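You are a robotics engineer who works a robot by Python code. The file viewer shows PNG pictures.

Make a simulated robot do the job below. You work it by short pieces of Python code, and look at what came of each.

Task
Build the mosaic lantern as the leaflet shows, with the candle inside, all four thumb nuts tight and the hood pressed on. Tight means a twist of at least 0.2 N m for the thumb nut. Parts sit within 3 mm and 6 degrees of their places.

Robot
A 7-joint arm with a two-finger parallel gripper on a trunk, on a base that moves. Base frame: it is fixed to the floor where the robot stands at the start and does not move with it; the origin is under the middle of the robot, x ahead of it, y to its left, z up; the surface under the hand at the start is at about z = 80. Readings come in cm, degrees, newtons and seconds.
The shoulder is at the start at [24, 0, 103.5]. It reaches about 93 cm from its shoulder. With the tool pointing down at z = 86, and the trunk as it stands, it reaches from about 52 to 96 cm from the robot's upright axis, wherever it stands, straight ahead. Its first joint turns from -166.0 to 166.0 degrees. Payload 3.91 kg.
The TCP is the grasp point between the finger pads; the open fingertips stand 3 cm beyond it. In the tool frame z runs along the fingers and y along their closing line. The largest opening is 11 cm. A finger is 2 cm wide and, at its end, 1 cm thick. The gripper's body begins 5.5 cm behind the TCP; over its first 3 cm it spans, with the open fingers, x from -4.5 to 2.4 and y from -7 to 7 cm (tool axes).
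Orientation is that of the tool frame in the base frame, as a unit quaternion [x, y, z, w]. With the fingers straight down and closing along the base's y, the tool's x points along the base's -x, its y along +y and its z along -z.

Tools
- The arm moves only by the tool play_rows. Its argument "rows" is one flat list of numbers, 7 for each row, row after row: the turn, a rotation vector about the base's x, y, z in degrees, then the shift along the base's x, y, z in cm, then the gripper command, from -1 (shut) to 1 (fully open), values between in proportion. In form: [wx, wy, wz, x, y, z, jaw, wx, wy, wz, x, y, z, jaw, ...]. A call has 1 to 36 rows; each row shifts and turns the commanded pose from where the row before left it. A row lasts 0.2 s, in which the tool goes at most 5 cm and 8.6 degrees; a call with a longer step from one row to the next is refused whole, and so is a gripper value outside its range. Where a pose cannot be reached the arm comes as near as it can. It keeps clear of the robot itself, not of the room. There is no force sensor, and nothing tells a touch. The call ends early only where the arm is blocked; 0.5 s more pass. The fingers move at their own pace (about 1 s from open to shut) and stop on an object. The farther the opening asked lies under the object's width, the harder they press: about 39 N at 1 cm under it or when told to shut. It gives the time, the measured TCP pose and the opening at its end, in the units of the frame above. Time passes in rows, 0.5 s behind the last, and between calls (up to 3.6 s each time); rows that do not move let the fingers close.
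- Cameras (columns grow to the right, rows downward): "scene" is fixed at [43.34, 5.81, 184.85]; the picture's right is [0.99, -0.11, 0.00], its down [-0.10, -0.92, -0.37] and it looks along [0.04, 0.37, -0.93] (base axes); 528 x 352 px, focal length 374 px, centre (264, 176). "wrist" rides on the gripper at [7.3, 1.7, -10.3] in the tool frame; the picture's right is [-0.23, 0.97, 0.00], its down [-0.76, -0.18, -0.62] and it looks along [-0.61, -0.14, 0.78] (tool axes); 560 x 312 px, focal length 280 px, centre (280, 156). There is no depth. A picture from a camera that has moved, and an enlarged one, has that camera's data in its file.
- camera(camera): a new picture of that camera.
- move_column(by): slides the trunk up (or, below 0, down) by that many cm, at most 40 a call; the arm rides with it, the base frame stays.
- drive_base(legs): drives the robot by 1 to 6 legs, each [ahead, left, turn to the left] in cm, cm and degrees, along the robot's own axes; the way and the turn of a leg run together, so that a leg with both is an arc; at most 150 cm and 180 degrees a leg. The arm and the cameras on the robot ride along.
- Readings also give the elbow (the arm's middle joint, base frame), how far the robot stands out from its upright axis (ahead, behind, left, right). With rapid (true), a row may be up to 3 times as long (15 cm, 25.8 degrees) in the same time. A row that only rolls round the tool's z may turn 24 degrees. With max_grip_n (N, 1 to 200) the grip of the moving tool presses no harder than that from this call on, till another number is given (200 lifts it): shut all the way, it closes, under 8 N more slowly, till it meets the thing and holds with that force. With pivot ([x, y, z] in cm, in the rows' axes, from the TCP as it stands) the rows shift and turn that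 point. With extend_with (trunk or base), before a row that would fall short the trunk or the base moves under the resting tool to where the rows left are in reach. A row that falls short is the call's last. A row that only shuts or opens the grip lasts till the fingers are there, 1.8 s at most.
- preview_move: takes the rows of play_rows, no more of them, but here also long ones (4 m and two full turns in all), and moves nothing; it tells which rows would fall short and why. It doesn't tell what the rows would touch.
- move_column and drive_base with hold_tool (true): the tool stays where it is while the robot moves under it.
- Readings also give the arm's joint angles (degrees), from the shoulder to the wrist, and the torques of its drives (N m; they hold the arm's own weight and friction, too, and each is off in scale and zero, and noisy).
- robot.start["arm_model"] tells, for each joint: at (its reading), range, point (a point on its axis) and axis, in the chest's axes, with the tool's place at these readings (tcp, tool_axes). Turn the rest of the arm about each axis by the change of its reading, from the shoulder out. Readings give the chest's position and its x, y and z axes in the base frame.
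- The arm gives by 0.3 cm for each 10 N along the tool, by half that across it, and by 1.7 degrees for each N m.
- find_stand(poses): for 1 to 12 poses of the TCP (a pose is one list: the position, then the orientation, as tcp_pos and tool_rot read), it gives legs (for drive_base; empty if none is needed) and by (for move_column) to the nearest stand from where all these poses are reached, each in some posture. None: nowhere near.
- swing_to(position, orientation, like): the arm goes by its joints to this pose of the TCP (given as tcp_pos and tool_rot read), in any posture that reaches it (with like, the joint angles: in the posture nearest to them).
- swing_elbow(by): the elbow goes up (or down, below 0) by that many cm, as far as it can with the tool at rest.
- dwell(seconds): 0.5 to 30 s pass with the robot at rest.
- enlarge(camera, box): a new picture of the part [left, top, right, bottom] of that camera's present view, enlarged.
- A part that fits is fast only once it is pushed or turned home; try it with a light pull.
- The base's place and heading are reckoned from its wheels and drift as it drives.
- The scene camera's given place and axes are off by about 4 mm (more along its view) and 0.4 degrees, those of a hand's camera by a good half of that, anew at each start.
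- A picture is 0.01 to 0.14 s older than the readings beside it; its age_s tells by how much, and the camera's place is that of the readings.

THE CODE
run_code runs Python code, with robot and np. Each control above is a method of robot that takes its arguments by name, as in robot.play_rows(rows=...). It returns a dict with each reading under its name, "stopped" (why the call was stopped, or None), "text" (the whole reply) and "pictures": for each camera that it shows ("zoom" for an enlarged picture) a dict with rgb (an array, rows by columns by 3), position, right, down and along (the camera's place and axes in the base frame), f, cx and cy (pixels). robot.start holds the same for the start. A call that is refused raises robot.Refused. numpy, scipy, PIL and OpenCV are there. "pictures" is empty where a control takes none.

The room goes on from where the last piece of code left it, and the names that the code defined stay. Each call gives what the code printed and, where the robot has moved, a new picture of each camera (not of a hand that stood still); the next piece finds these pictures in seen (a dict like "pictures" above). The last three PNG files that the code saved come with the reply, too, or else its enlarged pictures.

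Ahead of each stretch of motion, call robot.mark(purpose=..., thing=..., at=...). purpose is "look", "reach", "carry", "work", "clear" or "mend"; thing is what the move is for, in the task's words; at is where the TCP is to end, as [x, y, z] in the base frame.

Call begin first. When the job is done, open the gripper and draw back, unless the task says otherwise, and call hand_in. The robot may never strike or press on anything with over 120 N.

Request:
begin()

```text
The code runs in /workdir/runs/start0.
clock: 0.0
tcp_pos: [3.2, 47.98, 106.71]
tool_rot: [0.0, 1.0, 0.0, -0.001]
grip_width: 10.99
joint angles: [-66.1, 114.4, -79.8, 86.0, -65.9, 100.9, -23.4]
joint torques: [1.36, 17.59, 9.55, -2.21, -0.05, -0.04, -0.08]
elbow: [34.18, 31.08, 119.02]
trunk travel left (down, up): [-55.0, 13.2]
robot x, y, heading: [0.01, -0.53, 0.1]
stands out: [40.3, 34.0, 55.0, 34.0]
chest position: [14.09, 0.03, 103.51]
chest axes: [[1.0, 0.0, 0.0], [0.0, 1.0, 0.0], [0.0, 0.0, 1.0]]
at 0 s; pictures: scene, wrist
```

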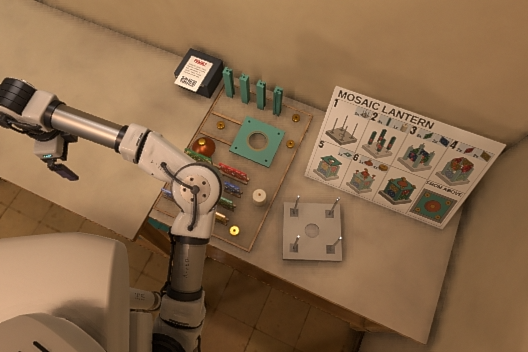

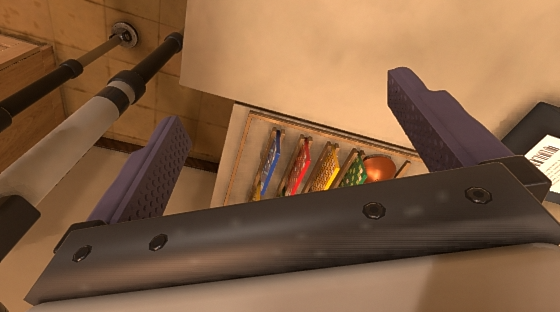

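```python
import os, json
from PIL import Image
print(robot.start.keys())
for k,v in robot.start.items():
    if k not in ('pictures','text'): print(k, v)
for c,p in robot.start['pictures'].items():
    print(c, {k:v for k,v in p.items() if k!='rgb'})
def zoom(cam, box, name):
    r = robot.enlarge(camera=cam, box=box)
    p = r['pictures']['zoom']
    Image.fromarray(p['rgb']).save(name)
    print(name, p['rgb'].shape, {k:v for k,v in p.items() if k!='rgb'})
    return p
z1=zoom('scene',[300,80,510,235],'leaf.png')
z2=zoom('scene',[150,40,320,260],'tray.png')
z3=zoom('scene',[268,185,358,275],'base.png')
```

```text
dict_keys(['stopped', 'text', 'clock', 'tcp_pos', 'tool_rot', 'grip_width', 'joint angles', 'joint torques', 'elbow', 'trunk travel left (down, up)', 'robot x, y, heading', 'stands out', 'chest position', 'chest axes', 'pictures', 'arm_model'])
stopped None
clock 0.0
tcp_pos [3.2, 47.98, 106.71]
tool_rot [0.0, 1.0, 0.0, -0.001]
grip_width 10.99
joint angles [-66.1, 114.4, -79.8, 86.0, -65.9, 100.9, -23.4]
joint torques [1.36, 17.59, 9.55, -2.21, -0.05, -0.04, -0.08]
elbow [34.18, 31.08, 119.02]
trunk travel left (down, up) [-55.0, 13.2]
robot x, y, heading [0.01, -0.53, 0.1]
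stands out [40.3, 34.0, 55.0, 34.0]
chest position [14.09, 0.03, 103.51]
chest axes [[1.0, 0.0, 0.0], [0.0, 1.0, 0.0], [0.0, 0.0, 1.0]]
arm_model {'at': [-66.09, 114.38, -79.79, 85.96, -65.91, 100.95, -23.41], 'range': [[-164.0, 164.0], [-66.0, 124.0], [-147.0, 147.0], [2.0, 147.0], [-164.0, 164.0], [-115.0, 115.0], [-172.0, 172.0]], 'point': [[10.0, 0.0, 10.0], [10.0, 0.0, 0.0], [13.99, 8.99, 4.46], [20.01, 31.15, 15.43], [11.16, 38.49, 19.03], [-10.9, 48.03, 23.69], [-10.9, 48.02, 16.69]], 'axis': [[0.0, 0.0, -1.0], [0.9142, -0.4052, 0.0], [0.3691, 0.8327, 0.4128], [-0.0026, -0.4432, 0.8964], [-0.9011, 0.3897, 0.1901], [-0.3969, -0.9179, 0.0004], [-0.0003, -0.0003, -1.0]], 'slides': [False, False, False, False, False, False, False], 'tcp': [-10.91, 48.02, 3.19], 'tool_axes': [[-1.0, -0.0005, 0.0003], [-0.0005, 1.0, -0.0003], [-0.0003, -0.0003, -1.0]]}
scene {'position': array([ 43.34,   5.81, 184.85]), 'right': array([ 0.9938, -0.1109,  0.    ]), 'down': array([-0.103 , -0.9233, -0.3699]), 'along': array([ 0.041 ,  0.3677, -0.9291]), 'f': 374.4, 'cx': 264.0, 'cy': 176.0, 'age_s': 0.09}
wrist {'position': array([ -4.36,  49.71, 116.96]), 'right': array([ 2.254e-01,  9.742e-01, -4.000e-04]), 'down': array([ 0.7622, -0.176 ,  0.6229]), 'along': array([ 0.6068, -0.1407, -0.7823]), 'f': 279.7, 'cx': 280.0, 'cy': 156.0, 'age_s': 0.039}
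leaf.png (352, 528, 3) {'position': array([ 43.34,   5.81, 184.85]), 'right': array([ 0.9938, -0.1109,  0.    ]), 'down': array([-0.103 , -0.9233, -0.3699]), 'along': array([ 0.041 ,  0.3677, -0.9291]), 'f': 850.3, 'cx': -56.2, 'cy': 218.0, 'age_s': 0.09}
tray.png (352, 528, 3) {'position': array([ 43.34,   5.81, 184.85]), 'right': array([ 0.9938, -0.1109,  0.    ]), 'down': array([-0.103 , -0.9233, -0.3699]), 'along': array([ 0.041 ,  0.3677, -0.9291]), 'f': 599.1, 'cx': 310.4, 'cy': 217.6, 'age_s': 0.09}
base.png (352, 528, 3) {'position': array([ 43.34,   5.81, 184.85]), 'right': array([ 0.9938, -0.1109,  0.    ]), 'down': array([-0.103 , -0.9233, -0.3699]), 'along': array([ 0.041 ,  0.3677, -0.9291]), 'f': 1464.4, 'cx': 72.4, 'cy': -35.2, 'age_s': 0.09}
at 0 s; pictures: leaf.png, tray.png, base.png
```

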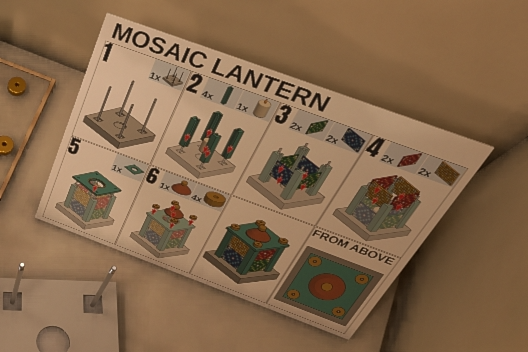

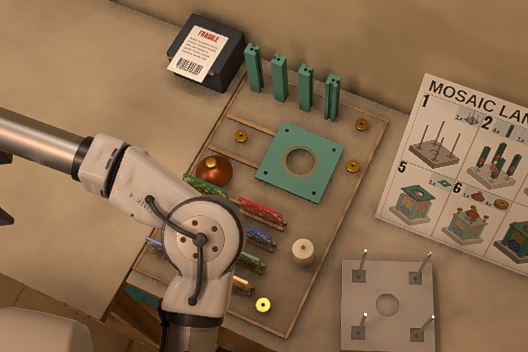

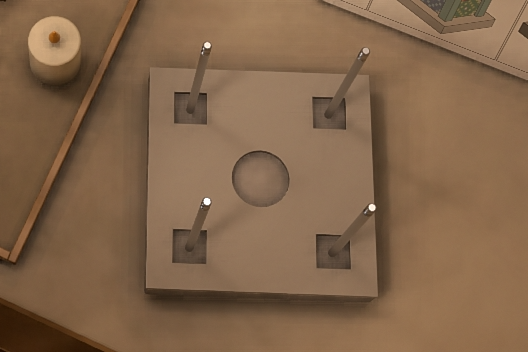

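```python
def zoom(cam, box, name, up=2):
    r = robot.enlarge(camera=cam, box=box)
    p = r['pictures']['zoom']
    im=Image.fromarray(p['rgb'])
    im=im.resize((im.width*up,im.height*up),Image.LANCZOS)
    im.save(name)
    return p
za=zoom('scene',[315,95,405,160],'l1.png')
zb=zoom('scene',[390,118,490,190],'l2.png')
zc=zoom('scene',[305,140,395,205],'l3.png')
```

```text
at 0 s; pictures: l1.png, l2.png, l3.png
```

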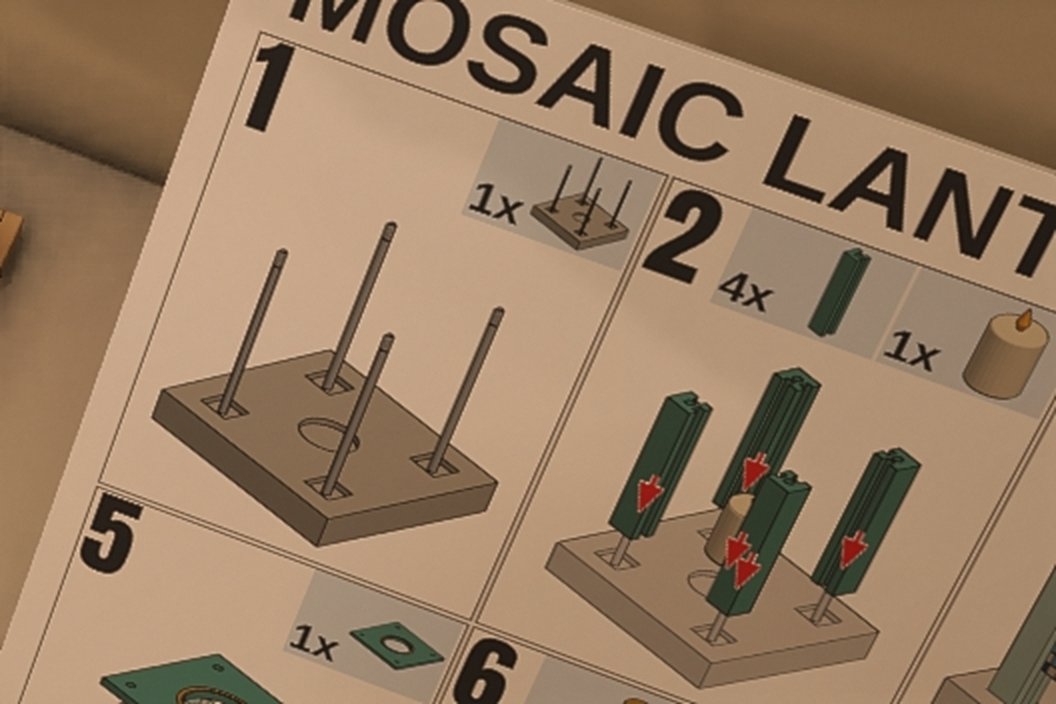

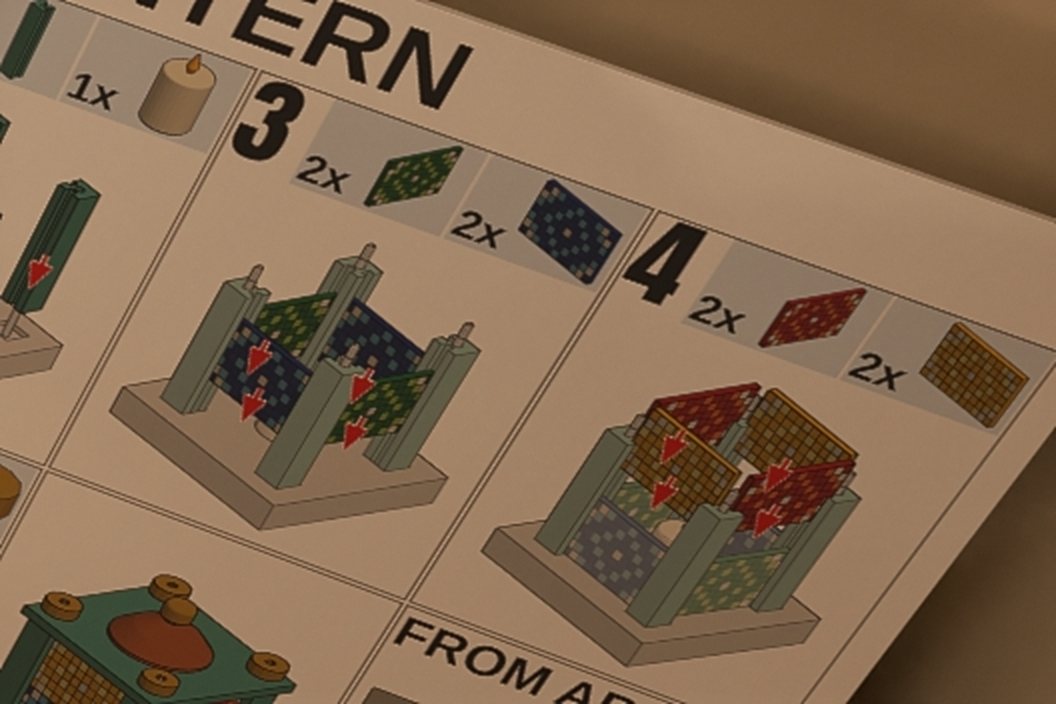

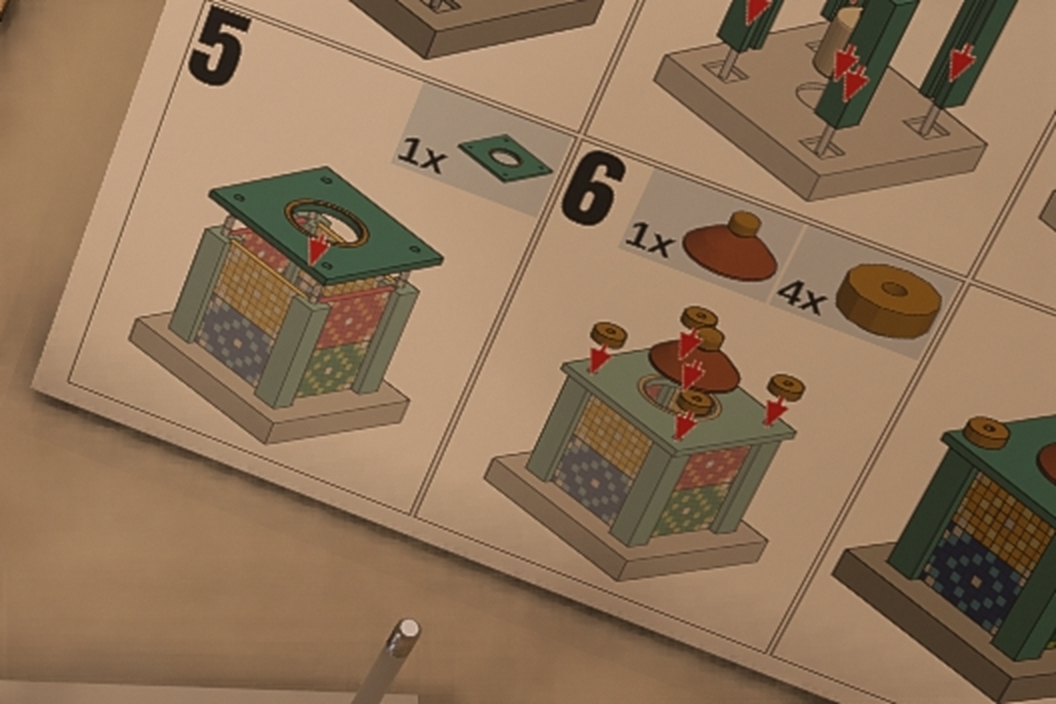

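```python
zd=zoom('scene',[375,165,470,230],'l4.png')
ze=zoom('scene',[392,122,446,178],'l5.png')
zf=zoom('scene',[432,136,488,192],'l6.png')
```

```text
at 0 s; pictures: l4.png, l5.png, l6.png
```

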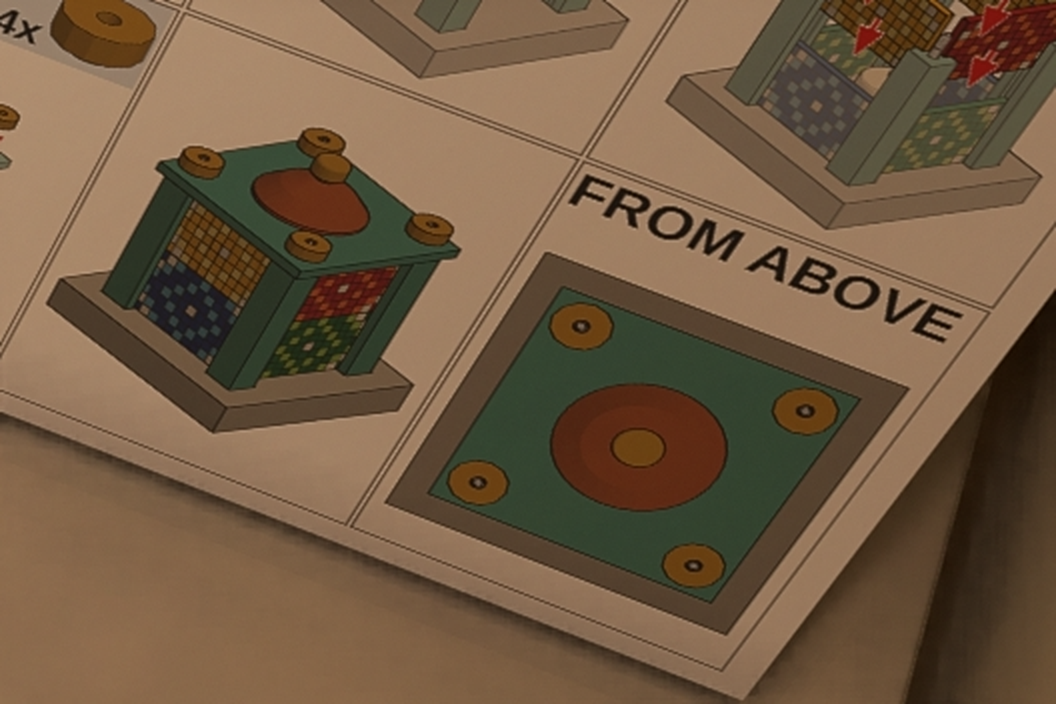

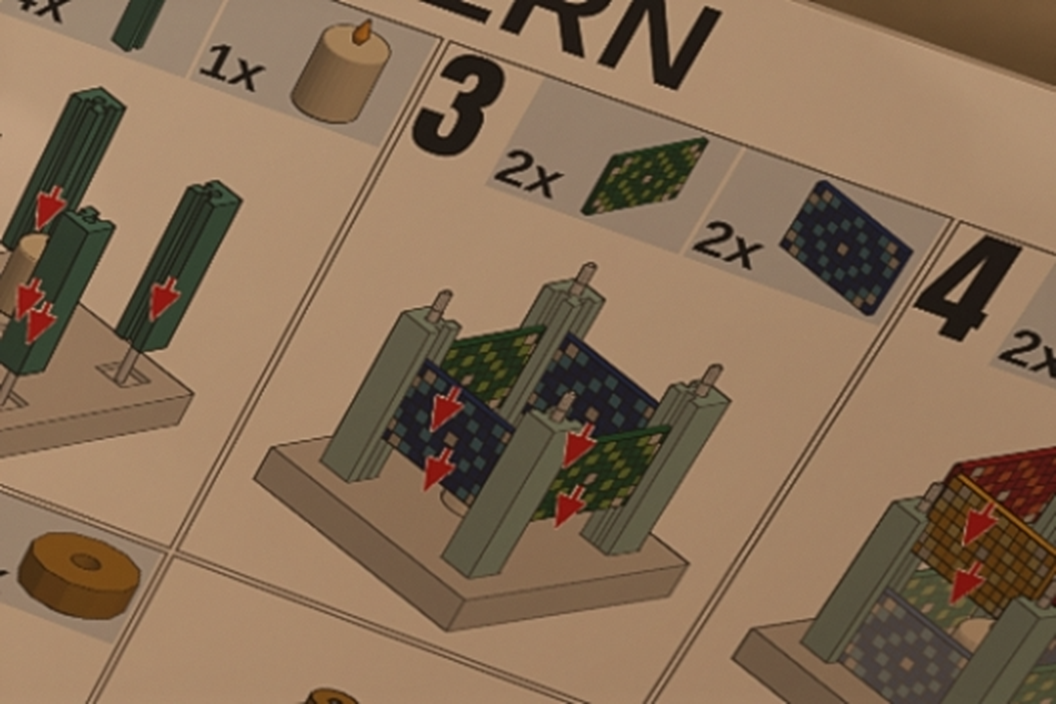

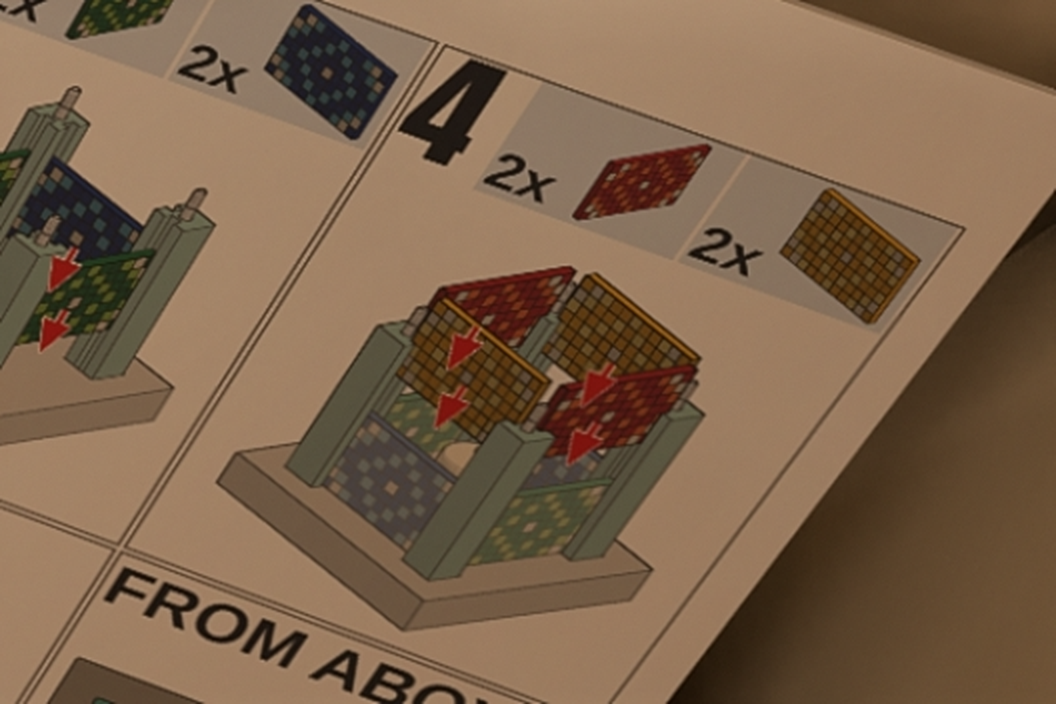

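```python
zp=zoom('scene',[212,60,296,120],'t1.png')
zq=zoom('scene',[205,108,305,176],'t2.png')
zr=zoom('scene',[180,135,290,245],'t3.png')
```

```text
at 0 s; pictures: t1.png, t2.png, t3.png
```

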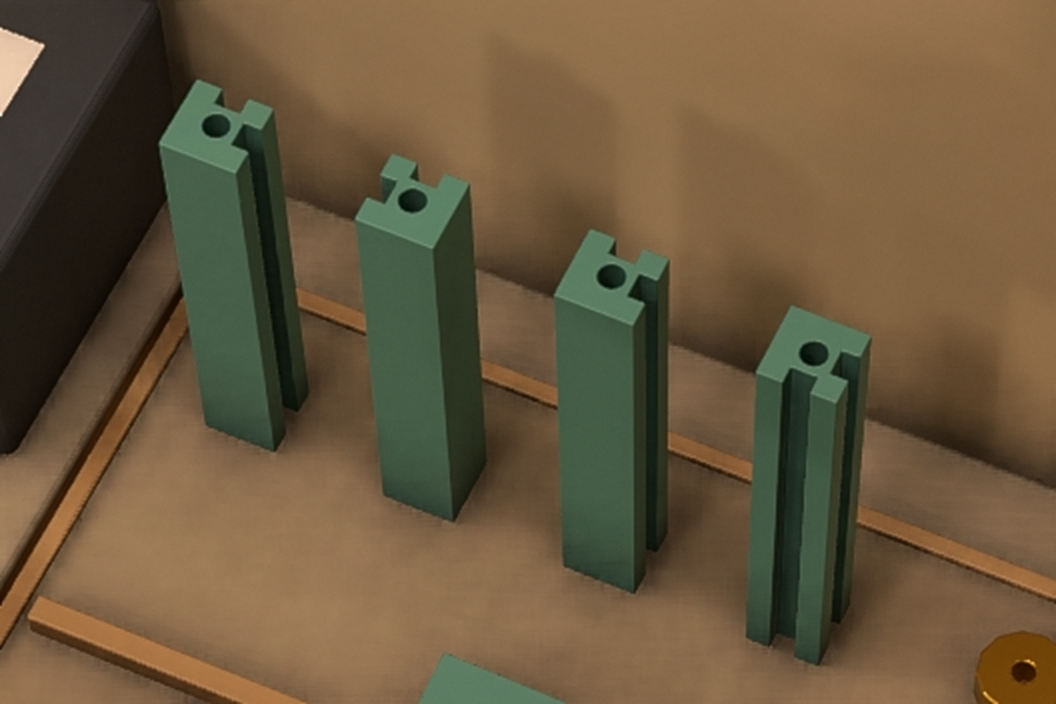

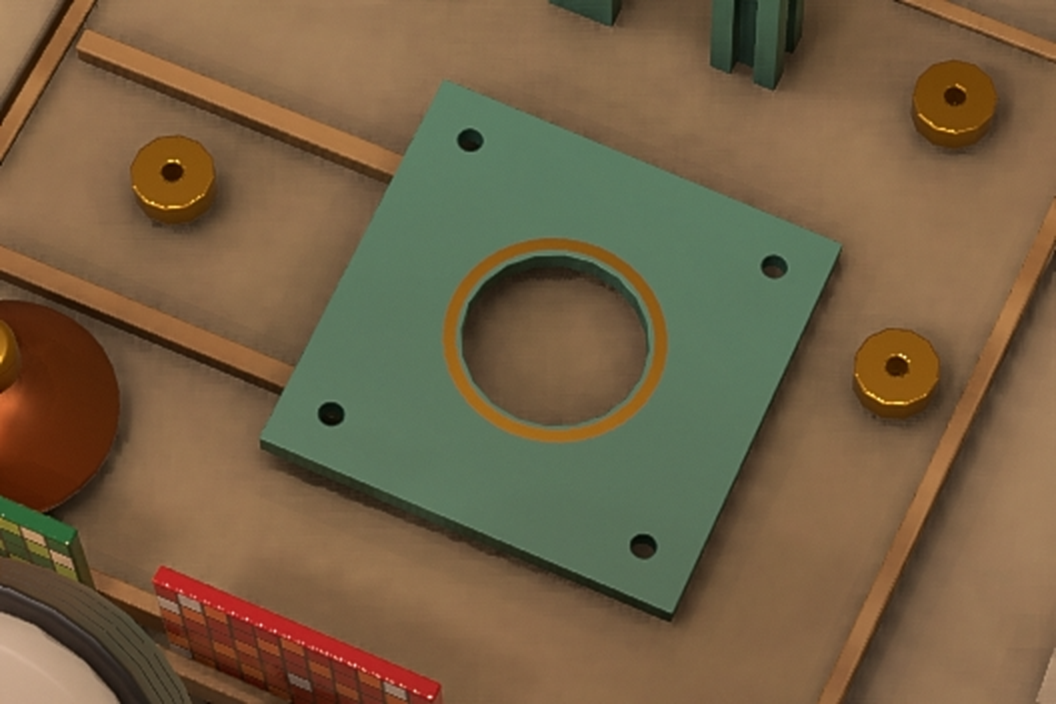

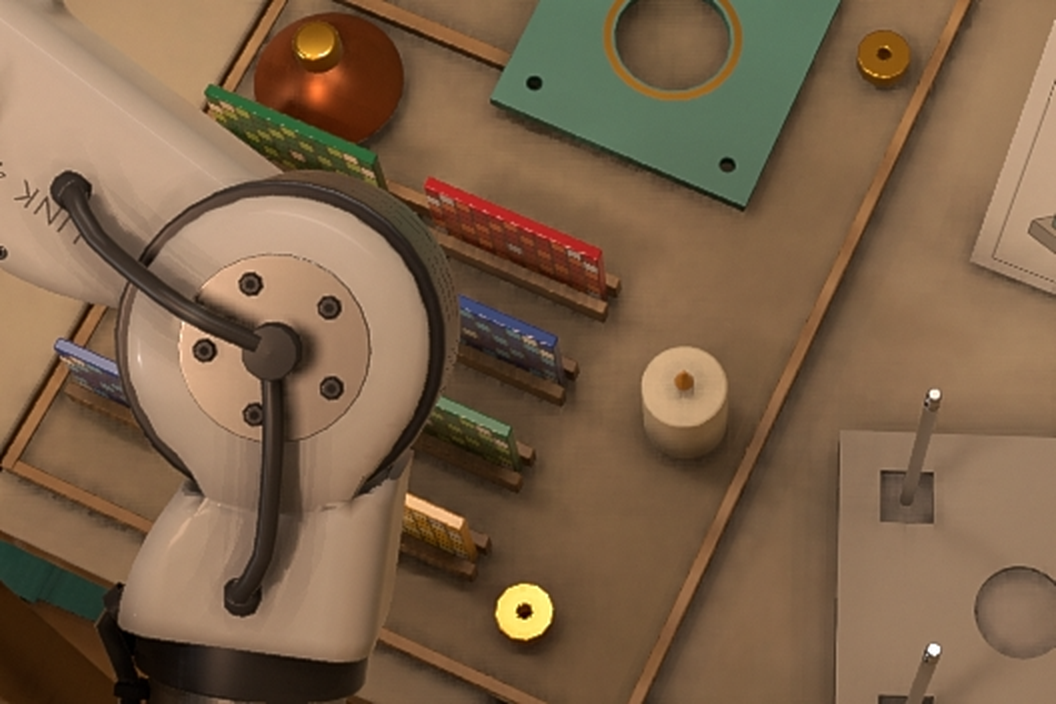

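```python
zw=zoom('wrist',[215,90,440,215],'w1.png')
zb1=zoom('scene',[274,188,354,268],'b1.png')
zs=zoom('scene',[0,0,528,352],'s1.png')
print({k:v for k,v in zw.items() if k!='rgb'}, zw['rgb'].shape)
```

```text
{'position': array([ -4.36,  49.71, 116.96]), 'right': array([ 2.254e-01,  9.742e-01, -4.000e-04]), 'down': array([ 0.7622, -0.176 ,  0.6229]), 'along': array([ 0.6068, -0.1407, -0.7823]), 'f': 696.2, 'cx': 161.8, 'cy': 164.7, 'age_s': 0.039} (312, 560, 3)
at 0 s; pictures: w1.png, b1.png, s1.png
```

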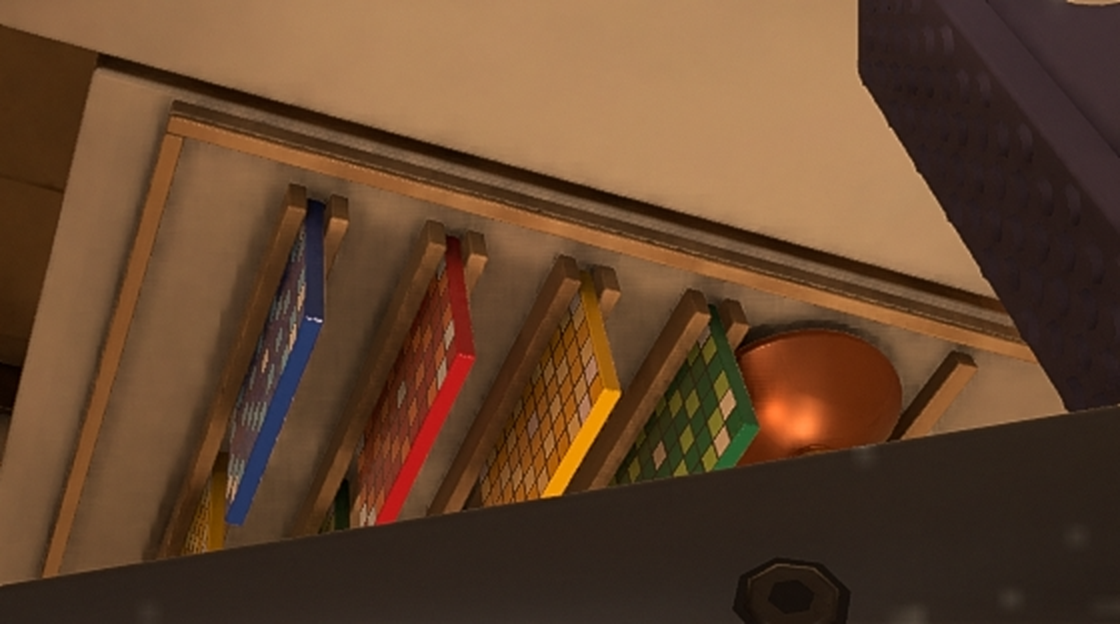

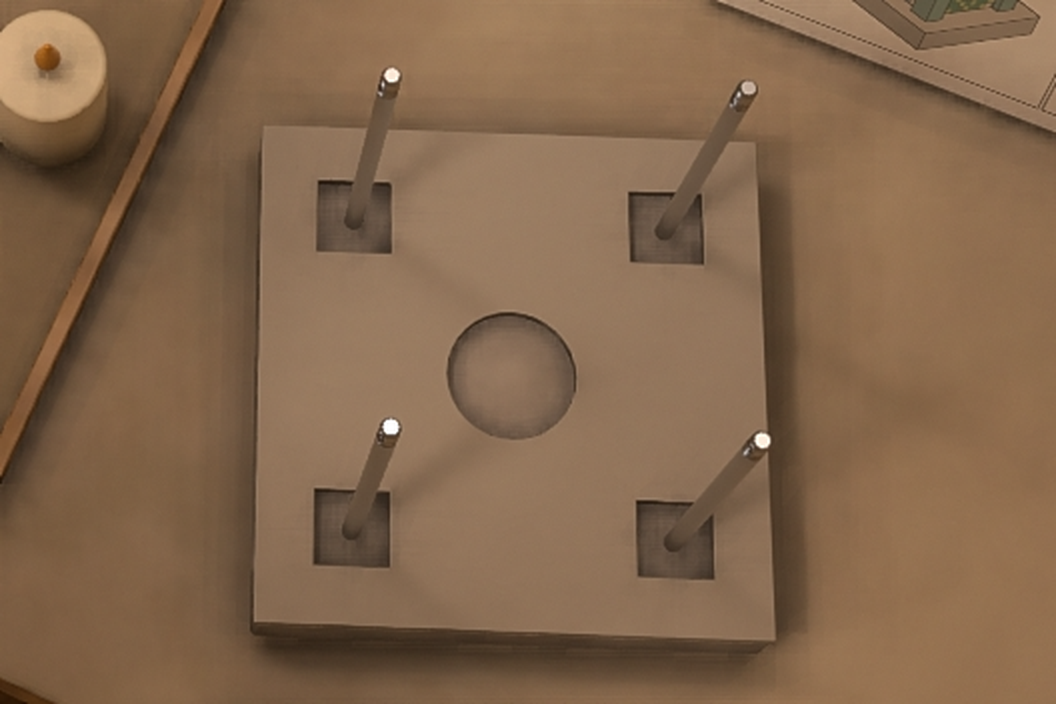

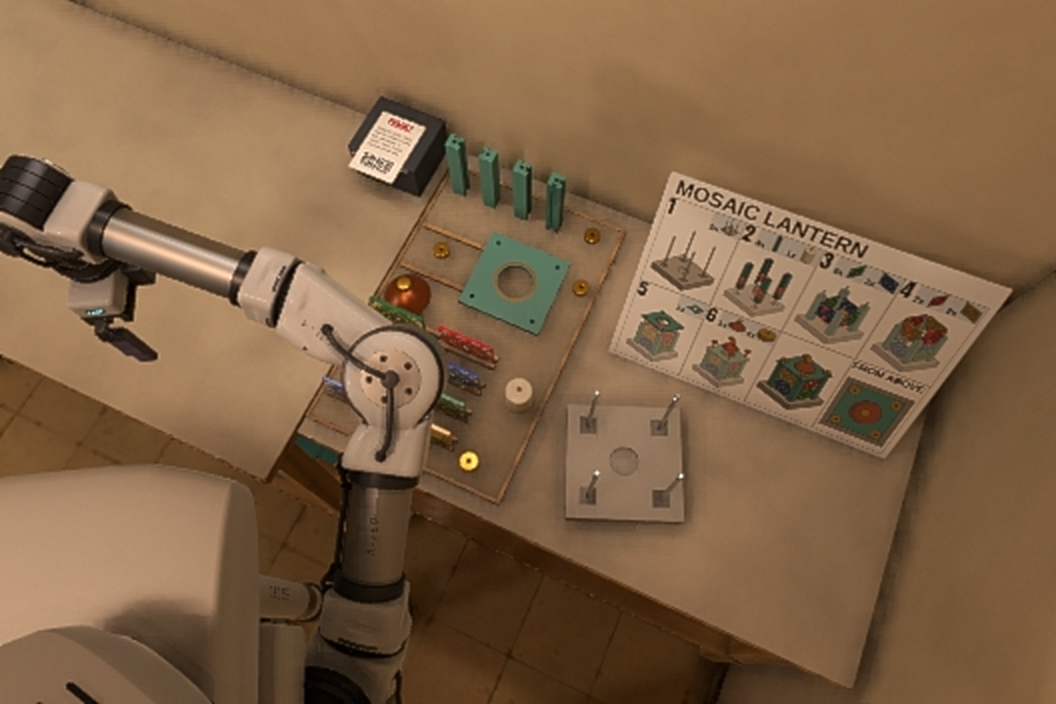

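```python
np.set_printoptions(precision=3,suppress=True,linewidth=160)
from scipy.spatial.transform import Rotation as Rot
def ray(p,u,v,up=1):
    u=(u+0.5)/up-0.5 if up!=1 else u
    v=(v+0.5)/up-0.5 if up!=1 else v
    d=p['along']+p['right']*(u-p['cx'])/p['f']+p['down']*(v-p['cy'])/p['f']
    return np.array(p['position'],float), d/np.linalg.norm(d)
def onz(p,u,v,z,up=1):
    o,d=ray(p,u,v,up); return o+d*(z-o[2])/d[2]
def tri(*rs):
    A=np.zeros((3,3));b=np.zeros(3)
    for o,d in rs:
        M=np.eye(3)-np.outer(d,d);A+=M;b+=M@o
    x=np.linalg.solve(A,b)
    return x,[float(np.linalg.norm(np.cross(x-o,d))) for o,d in rs]
print(tri(ray(zr,57,343,2),ray(zw,315,320,2)))
print(tri(ray(zr,210,90,2),ray(zw,750,428,2)))
print(tri(ray(zr,5,465,2),ray(zw,175,122,2)))
for z in (74,76,78,80):
  print(z,[onz(zb1,u,v,z,2)[:2] for u,v in [(354,217),(666,228),(675,540),(352,527)]])
for z in (85,88,90,92):
  print(z,[onz(zb1,u,v,z,2)[:2] for u,v in [(392,76),(749,89),(763,440),(391,427)]])
```

```text
(array([18.807, 44.107, 86.603]), [0.029170288691618283, 0.029170288691613134])
(array([25.816, 55.715, 86.417]), [0.013629062322055888, 0.013629062322065278])
(array([14.983, 40.717, 80.885]), [0.028624063116990537, 0.02862406311699107])
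74 [array([56.089, 36.645]), array([66.826, 35.047]), array([65.226, 24.314]), array([54.504, 25.95 ])]
76 [array([55.859, 36.088]), array([66.403, 34.52 ]), array([64.831, 23.98 ]), array([54.302, 25.587])]
78 [array([55.629, 35.532]), array([65.979, 33.992]), array([64.436, 23.646]), array([54.101, 25.223])]
80 [array([55.399, 34.976]), array([65.555, 33.465]), array([64.041, 23.312]), array([53.9 , 24.86])]
85 [array([56.684, 38.069]), array([67.928, 36.375]), array([66.269, 25.194]), array([55.014, 26.854])]
88 [array([56.283, 37.1  ]), array([67.189, 35.457]), array([65.58 , 24.611]), array([54.663, 26.222])]
90 [array([56.016, 36.453]), array([66.697, 34.844]), array([65.121, 24.223]), array([54.429, 25.801])]
92 [array([55.748, 35.807]), array([66.204, 34.232]), array([64.662, 23.835]), array([54.195, 25.379])]
at 0 s; pictures: none, as the robot has not moved
```

```python
import cv2, pickle
def ray(p,u,v,up=1):
    u=u/up; v=v/up   # continuous pixel coords
    d=p['along']+p['right']*(u-p['cx'])/p['f']+p['down']*(v-p['cy'])/p['f']
    return np.array(p['position'],float), d/np.linalg.norm(d)
def proj(p,X):
    X=np.asarray(X,float)-p['position']
    z=X@p['along']
    return np.stack([p['cx']+p['f']*(X@p['right'])/z, p['cy']+p['f']*(X@p['down'])/z],-1)
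print('posts bottom corners')
for u,v in [(205,425),(276,451),(383,494),(454,521),(486,467),(563,565),(636,592),(747,638),(820,665)]:
    print(onz(zp,u,v,80.3,2))
print('post top holes')
for z in (90,91,92):
    print(z,[onz(zp,u,v,z,2)[:2] for u,v in [(216,126),(412,201),(611,277),(814,354)]])
    print('   corners',[onz(zp,u,v,z,2)[:2] for u,v in [(160,145),(236,172),(356,219),(433,248),(470,183),(555,295),(634,324),(756,373),(835,402)]])
print('roof holes',[onz(zq,u,v,81.6,2)[:2] for u,v in [(470,140),(774,266),(643,546),(331,413)]])
print('roof corners',[onz(zq,u,v,81.6,2)[:2] for u,v in [(445,80),(842,245),(673,613),(260,438)]])
print('nuts',[onz(zq,u,v,81.3,2)[:2] for u,v in [(172,171),(955,95),(897,366)]], onz(zr,524,611,81.3,2))
print('candle',onz(zr,684,388,84.5,2),'hood',onz(zr,329,76,81,2))
print('red',onz(zr,429,184,86,2),onz(zr,600,255,86,2))
print('green',onz(zr,209,90,86,2),onz(zr,375,157,86,2))
```

```text
posts bottom corners
[38.83  76.578 80.3  ]
[40.736 75.506 80.3  ]
[43.58  73.778 80.3  ]
[45.459 72.688 80.3  ]
[46.512 74.335 80.3  ]
[48.315 70.945 80.3  ]
[50.223 69.865 80.3  ]
[53.086 68.077 80.3  ]
[54.968 67.012 80.3  ]
post top holes
90 [array([40.215, 79.163]), array([45.097, 76.243]), array([49.978, 73.328]), array([54.883, 70.416])]
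   corners [array([38.717, 78.725]), array([40.624, 77.656]), array([43.603, 75.845]), array([45.502, 74.728]), array([46.648, 76.637]), array([48.487, 72.938]), array([50.409, 71.832]), array([53.34, 70.01]), array([55.234, 68.921])]
91 [array([40.248, 78.39 ]), array([45.078, 75.501]), array([49.908, 72.616]), array([54.761, 69.735])]
   corners [array([38.765, 77.956]), array([40.653, 76.899]), array([43.6  , 75.107]), array([45.48 , 74.001]), array([46.613, 75.89 ]), array([48.432, 72.231]), array([50.334, 71.136]), array([53.235, 69.333]), array([55.108, 68.256])]
92 [array([40.281, 77.616]), array([45.059, 74.758]), array([49.838, 71.904]), array([54.64 , 69.054])]
   corners [array([38.814, 77.188]), array([40.681, 76.141]), array([43.597, 74.368]), array([45.457, 73.275]), array([46.578, 75.143]), array([48.378, 71.523]), array([50.26, 70.44]), array([53.129, 68.656]), array([54.983, 67.59 ])]
roof holes [array([45.371, 65.543]), array([54.024, 60.229]), array([49.077, 51.527]), array([40.399, 56.822])]
roof corners [array([44.813, 67.718]), array([56.146, 60.708]), array([49.7  , 49.323]), array([38.252, 56.24 ])]
nuts [array([36.265, 65.649]), array([60.313, 65.636]), array([57.275, 56.649])] [37.797 31.321 81.3  ]
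candle [45.808 39.737 84.5  ] hood [30.595 58.561 81.   ]
red [35.399 50.123 86.   ] [42.723 45.843 86.   ]
green [25.72  55.918 86.   ] [33.063 51.723 86.   ]
at 0 s; pictures: none, as the robot has not moved
```

```python
a_=np.array([np.cos(np.radians(-30.5)),np.sin(np.radians(-30.5)),0]); b_=np.array([-a_[1],a_[0],0])
def ab(X): return np.array([X@a_,X@b_,X[2]])
print('wall junction',[ab(onz(zp,u,v,80,2)) for u,v in [(290,197),(500,277),(690,347),(900,432),(1050,488)]])
print('wall junction left table',[ab(onz(zs,u,v,80,2)) for u,v in [(100,15),(250,72),(350,108)]])
print('posts',[ab(onz(zp,u,v,92.7,2)) for u,v in [(216,126),(412,201),(611,277),(814,354)]])
print('table front',[ab(onz(zs,u,v,80,2)) for u,v in [(300,432),(430,495),(600,570),(850,688)]])
print('left table front',[ab(onz(zs,u,v,80,2)) for u,v in [(0,355),(265,480)]])
def Rz(deg): return Rot.from_euler('z',deg,degrees=True)
R0=Rot.from_quat([0,1,0,0])
def ori(psi,pitch=0):
    # pitch>0: hand leans toward the camera side
    return Rz(psi)*R0*Rot.from_euler('y',-pitch,degrees=True)
print(ori(0,20).as_matrix())
def pose(p,psi,pitch=0): return list(map(float,p))+list(map(float,ori(psi,pitch).as_quat()))
for pitch in (0,20):
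    P=[pose([40.3,77.1,93],59.5,pitch),pose([40.3,77.1,98],59.5,pitch),pose([54.6,68.6,93],59.5,pitch),pose([22.5,42,87.5],-30.5),pose([37.8,31.3,83.5],0),pose([59.4,29,88],-8.5),pose([59.4,29,108],81.5,pitch),pose([60.3,65.6,83.5],60),pose([31,36,87.5],-30.5)]
    r=robot.find_stand(poses=P); print(pitch,r['text'])
```

```text
wall junction [array([-6.705, 93.766, 80.   ]), array([-0.05 , 93.743, 80.   ]), array([ 5.848, 93.796, 80.   ]), array([12.369, 93.621, 80.   ]), array([16.903, 93.64 , 80.   ])]
wall junction left table [array([-81.625,  93.753,  80.   ]), array([-49.421,  93.679,  80.   ]), array([-29.406,  94.007,  80.   ])]
posts [array([-4.391, 86.866, 92.7  ]), array([ 1.135, 86.829, 92.7  ]), array([ 6.658, 86.795, 92.7  ]), array([12.2  , 86.776, 92.7  ])]
table front [array([-7.668, 40.27 , 80.   ]), array([13.609, 39.82 , 80.   ]), array([39.152, 40.161, 80.   ]), array([73.802, 39.738, 80.   ])]
left table front [array([-54.983,  32.18 ,  80.   ]), array([-8.597, 32.192, 80.   ])]
[[-0.94   0.     0.342]
 [ 0.     1.     0.   ]
 [-0.342  0.    -0.94 ]]
0 legs: None
by: None
20 legs: [[22.5, -7.5, 0.0], [0.0, 0.0, 30.0]]
by: 0.0
at 0 s; pictures: scene, wrist
```

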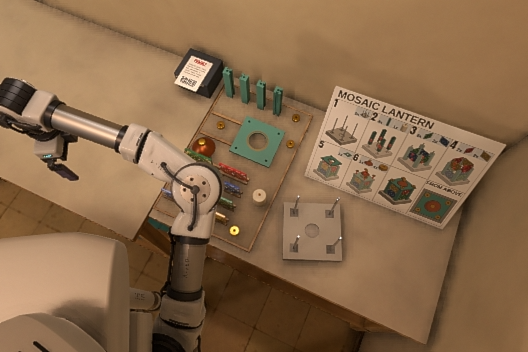

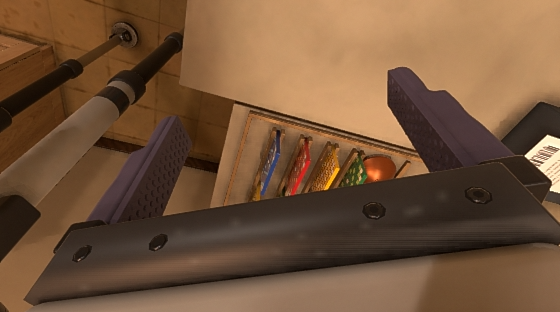

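```python
tests={'post1':pose([40.3,77.1,93],59.5,20),'post1 30':pose([40.3,77.1,93],59.5,30),'post1 up30':pose([40.3,77.1,105],59.5,30),'post4':pose([54.6,68.6,93],59.5,20),
'blue':pose([22.5,42,87.5],-30.5),'nutnear':pose([37.8,31.3,83.5],0),'lant':pose([59.4,29,88],-8.5),'lant81':pose([59.4,29,88],81.5),'lantup':pose([54,25,108],81.5,20),'lantup-8':pose([54,25,108],-8.5,20),
'nutfar':pose([60.3,65.6,83.3],60),'nutfar2':pose([36.3,65.6,83.3],60),'nut3':pose([57.3,56.6,83.3],60),'yel':pose([31,36,87.5],-30.5),'roof':pose([47,58,84],-30.5)}
for k,p in tests.items():
    r=robot.find_stand(poses=[p]); print(k,r['text'].replace('\n',' '))
```

```text
post1 legs: [[15.0, -7.5, 0.0], [0.0, 0.0, 60.0]] by: 10.0
post1 30 legs: [[-7.5, 0.0, 0.0], [0.0, 0.0, 60.0]] by: 0.0
post1 up30 legs: [[-7.5, 0.0, 0.0], [0.0, 0.0, 60.0]] by: 10.0
post4 legs: [[22.5, -7.5, 0.0], [0.0, 0.0, 30.0]] by: 10.0
blue legs: [] by: 0.0
nutnear legs: [] by: 0.0
lant legs: [] by: 0.0
lant81 legs: [] by: 0.0
lantup legs: [] by: 0.0
lantup-8 legs: [] by: 0.0
nutfar legs: [[22.5, -7.5, 0.0], [0.0, 0.0, 60.0]] by: 0.0
nutfar2 legs: [[-7.5, 0.0, 0.0], [0.0, 0.0, 30.0]] by: 0.0
nut3 legs: [[15.0, -7.5, 0.0], [0.0, 0.0, 30.0]] by: 0.0
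yel legs: [] by: 0.0
roof legs: [[-7.5, 0.0, 0.0], [0.0, 0.0, 30.0]] by: 0.0
at 0 s; pictures: scene, wrist
```

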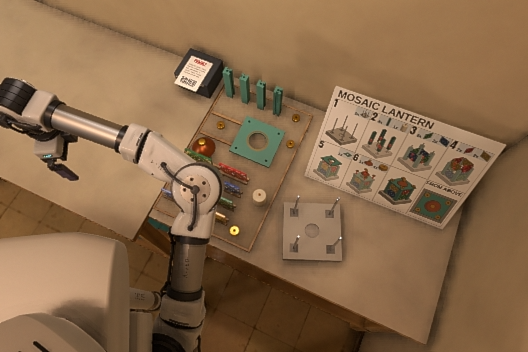

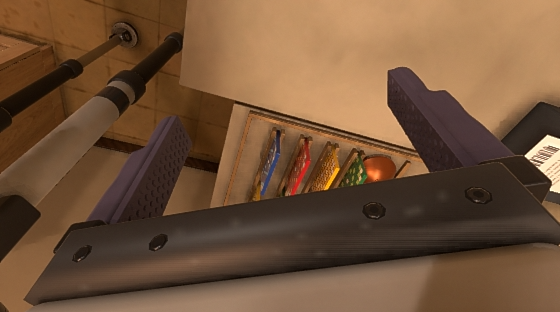

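```python
AM=robot.start['arm_model']
def fk(q,chest=np.array([14.09,0.03,103.51]),head=0):
    R=np.eye(3);t=np.zeros(3);pts=[]
    for i in range(7):
        ax=np.array(AM['axis'][i]);ax=ax/np.linalg.norm(ax);p=np.array(AM['point'][i])
        pts.append(R@p+t)
        Ri=Rot.from_rotvec(ax*np.radians(q[i]-AM['at'][i])).as_matrix()
        t=R@(p-Ri@p)+t;R=R@Ri
    H=Rz(head).as_matrix()
    return chest+H@(R@np.array(AM['tcp'])+t), H@R@np.array(AM['tool_axes']).T, [chest+H@p for p in pts]
print(fk([0,0,0,0,0,0,0]))
print(fk([0,90,0,2,0,0,0]))
print(fk([0,90,0,30,0,30,0]))
cur=robot.start
def prev(p,psi,pitch=0,via=None):
    Rc=Rot.from_quat(cur['tool_rot']);pc=np.array(cur['tcp_pos'])
    w=(ori(psi,pitch)*Rc.inv()).as_rotvec(degrees=True)
    d=np.array(p)-pc
    rows=list(w)+[d[0],d[1],0,1]+[0,0,0,0,0,d[2],1]
    r=robot.preview_move(rows=[float(x) for x in rows]); print(p,psi,pitch,r['text'])
prev([47,58,84],-30.5); prev([40.3,77.1,93],59.5,30); prev([54.6,68.6,93],59.5,20); prev([57.3,56.6,83.3],60)
```

```text
(array([24.092,  0.028, 11.006]), array([[-1., -0.,  0.],
       [-0.,  1., -0.],
       [-0., -0., -1.]]), [array([ 24.09,   0.03, 113.51]), array([ 24.09,   0.03, 103.51]), array([24.092,  0.025, 92.71 ]), array([27.624,  0.029, 67.508]), array([24.095,  0.032, 55.988]), array([24.091,  0.03 , 31.506]), array([24.097,  0.024, 24.506])])
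(array([116.683,   0.037, 105.486]), array([[ 0.035, -0.   ,  0.999],
       [-0.   ,  1.   ,  0.   ],
       [-0.999, -0.   ,  0.035]]), [array([ 24.09,   0.03, 113.51]), array([ 24.09,   0.03, 103.51]), array([ 34.89 ,   0.026, 103.512]), array([ 60.092,   0.032, 107.044]), array([ 71.728,   0.036, 103.92 ]), array([ 96.196,   0.038, 104.77 ]), array([103.191,   0.032, 105.02 ])])
(array([103.287,   0.037, 139.74 ]), array([[ 0.866, -0.   ,  0.5  ],
       [ 0.   ,  1.   ,  0.   ],
       [-0.5  , -0.   ,  0.866]]), [array([ 24.09,   0.03, 113.51]), array([ 24.09,   0.03, 103.51]), array([ 34.89 ,   0.026, 103.512]), array([ 60.092,   0.032, 107.044]), array([ 71.833,   0.037, 109.748]), array([ 93.037,   0.038, 121.986]), array([ 96.532,   0.032, 128.051])])
[47, 58, 84] -30.5 0 every row is in reach
[40.3, 77.1, 93] 59.5 30 every row is in reach
[54.6, 68.6, 93] 59.5 20 every row is in reach
[57.3, 56.6, 83.3] 60 0 every row is in reach
at 0 s; pictures: scene, wrist
```

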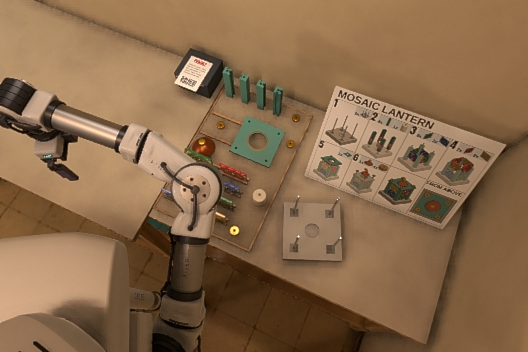

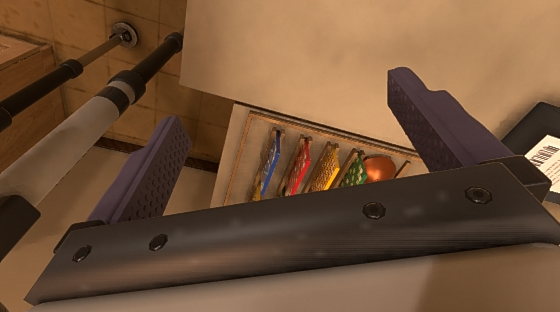

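```python
S0=robot.start['pictures']['scene']
PICS={}
def save(p,name,up=2,gain=1.0):
    a=np.clip(p['rgb'].astype(float)*gain,0,255).astype(np.uint8)
    im=Image.fromarray(a); im=im.resize((im.width*up,im.height*up),Image.LANCZOS); im.save(name+'.png')
def zbox(cam,c,k,name=None,show=True,gain=1.0):
    W,H=(528,352) if cam=='scene' else (560,312)
    w,h=W/k,H/k
    l=min(max(c[0]-w/2,0),W-w); t=min(max(c[1]-h/2,0),H-h)
    p=robot.enlarge(camera=cam,box=[float(l),float(t),float(l+w),float(t+h)])['pictures']['zoom']
    if name:
        PICS[name]=p
        if show: save(p,name,2,gain)
    return p
def zsc(X,k=6,name=None,show=True,gain=1.0): return zbox('scene',proj(S0,X),k,name,show,gain)
zsc([47.5,73,87],6,'s_posts',False)
zsc([47.3,58.5,81.6],6,'s_roof',False)
zsc([58,61,81.6],6,'s_nutsR',False)
zsc([33,62,81.6],6,'s_hood',True)
zsc([42,36,82],6,'s_candle',True)
zsc([59.4,29,86],6,'s_base',True)
for k in ('s_base','s_posts'): print({a:b for a,b in PICS[k].items() if a!='rgb'})
```

```text
{'position': array([ 43.34,   5.81, 184.85]), 'right': array([ 0.994, -0.111,  0.   ]), 'down': array([-0.103, -0.923, -0.37 ]), 'along': array([ 0.041,  0.368, -0.929]), 'f': 2245.2, 'cx': -33.4, 'cy': -124.1, 'age_s': 0.09}
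{'position': array([ 43.34,   5.81, 184.85]), 'right': array([ 0.994, -0.111,  0.   ]), 'down': array([-0.103, -0.923, -0.37 ]), 'along': array([ 0.041,  0.368, -0.929]), 'f': 2245.2, 'cx': 328.2, 'cy': 685.4, 'age_s': 0.09}
at 0 s; pictures: s_hood.png, s_candle.png, s_base.png
```

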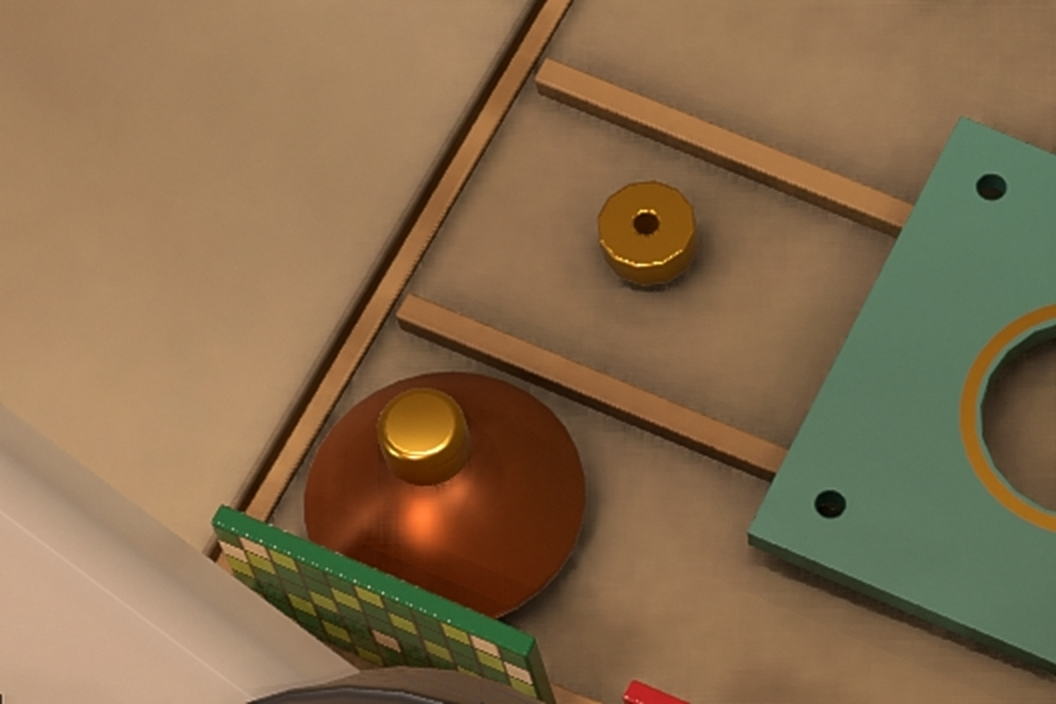

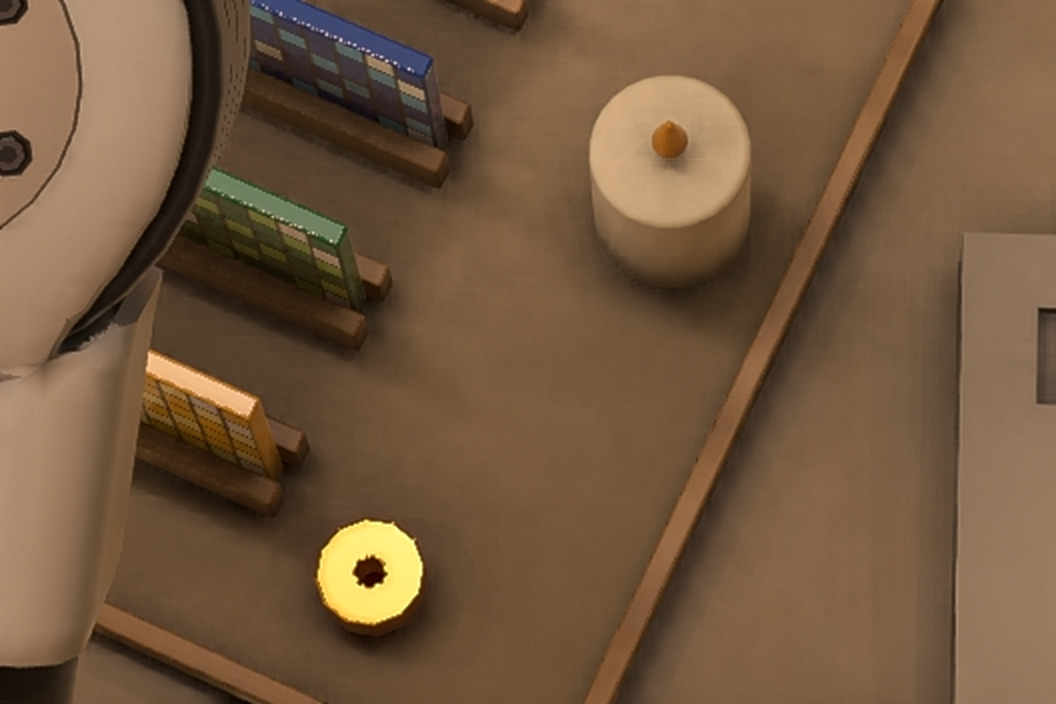

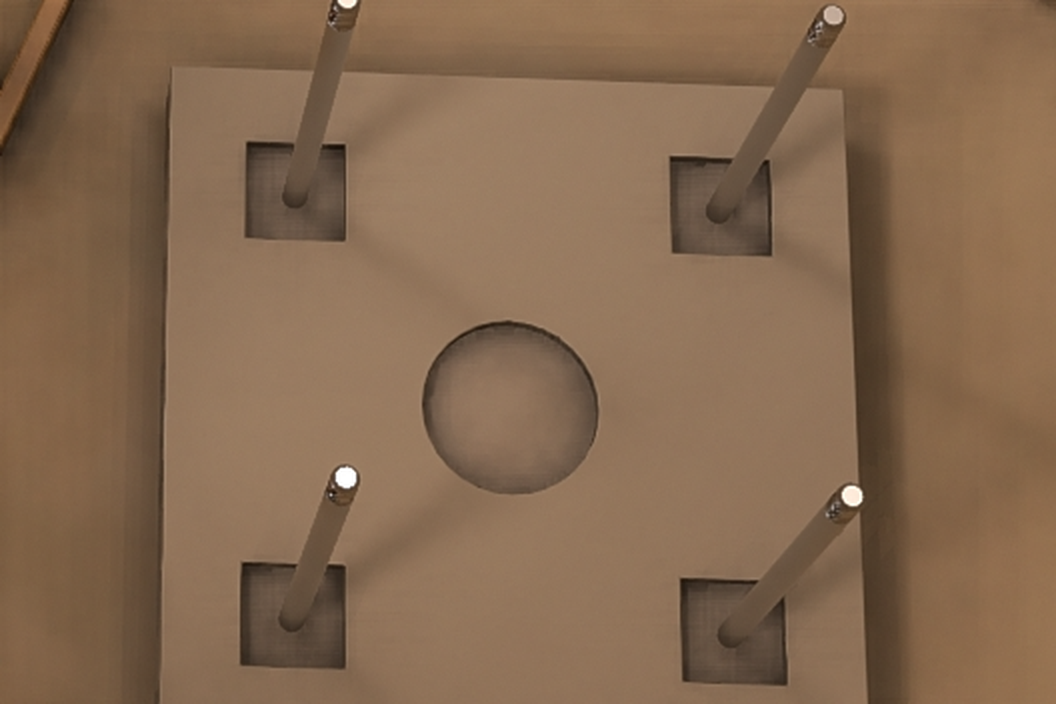

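```python
zsc([59.4,29,88],5,'s_base5',False)
robot.mark(purpose='reach',thing='post',at=[38.5,74,102])
r=robot.drive_base(legs=[[-4.5,0.6,30]],hold_tool=True); print(r['text'])
r=robot.move_column(by=10,hold_tool=True); print(r['text']); cur=r
```

```text
clock: 4.8
tcp_pos: [2.61, 48.04, 106.74]
tool_rot: [-0.003, 1.0, -0.004, -0.001]
grip_width: 10.99
joint angles: [-16.8, 111.5, -65.9, 113.1, -59.9, 101.8, -12.2]
joint torques: [0.39, 13.75, 9.02, -2.98, -0.02, 0.0, -0.09]
elbow: [36.23, 37.68, 118.51]
trunk travel left (down, up): [-55.0, 13.2]
robot x, y, heading: [-4.93, -0.62, 30.4]
stands out: [62.0, 34.0, 46.0, 34.0]
chest position: [7.59, 6.48, 103.45]
chest axes: [[0.8626, 0.5058, -0.0001], [-0.5058, 0.8626, -0.0002], [0.0, 0.0002, 1.0]]
clock: 6.8
tcp_pos: [2.55, 48.04, 106.51]
tool_rot: [-0.004, 1.0, -0.002, -0.002]
grip_width: 10.99
joint angles: [-16.1, 104.7, -76.0, 121.6, -69.8, 93.7, -9.8]
joint torques: [0.86, 14.55, 10.22, -2.09, -0.01, 0.04, -0.14]
elbow: [37.68, 38.98, 123.43]
trunk travel left (down, up): [-65.0, 3.2]
robot x, y, heading: [-4.93, -0.63, 30.4]
stands out: [63.6, 34.0, 46.0, 34.0]
chest position: [7.51, 6.41, 113.54]
chest axes: [[0.8626, 0.5058, 0.0], [-0.5058, 0.8626, 0.0], [0.0, 0.0, 1.0]]
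at 7 s; pictures: scene, wrist, 047_zoom.png
```

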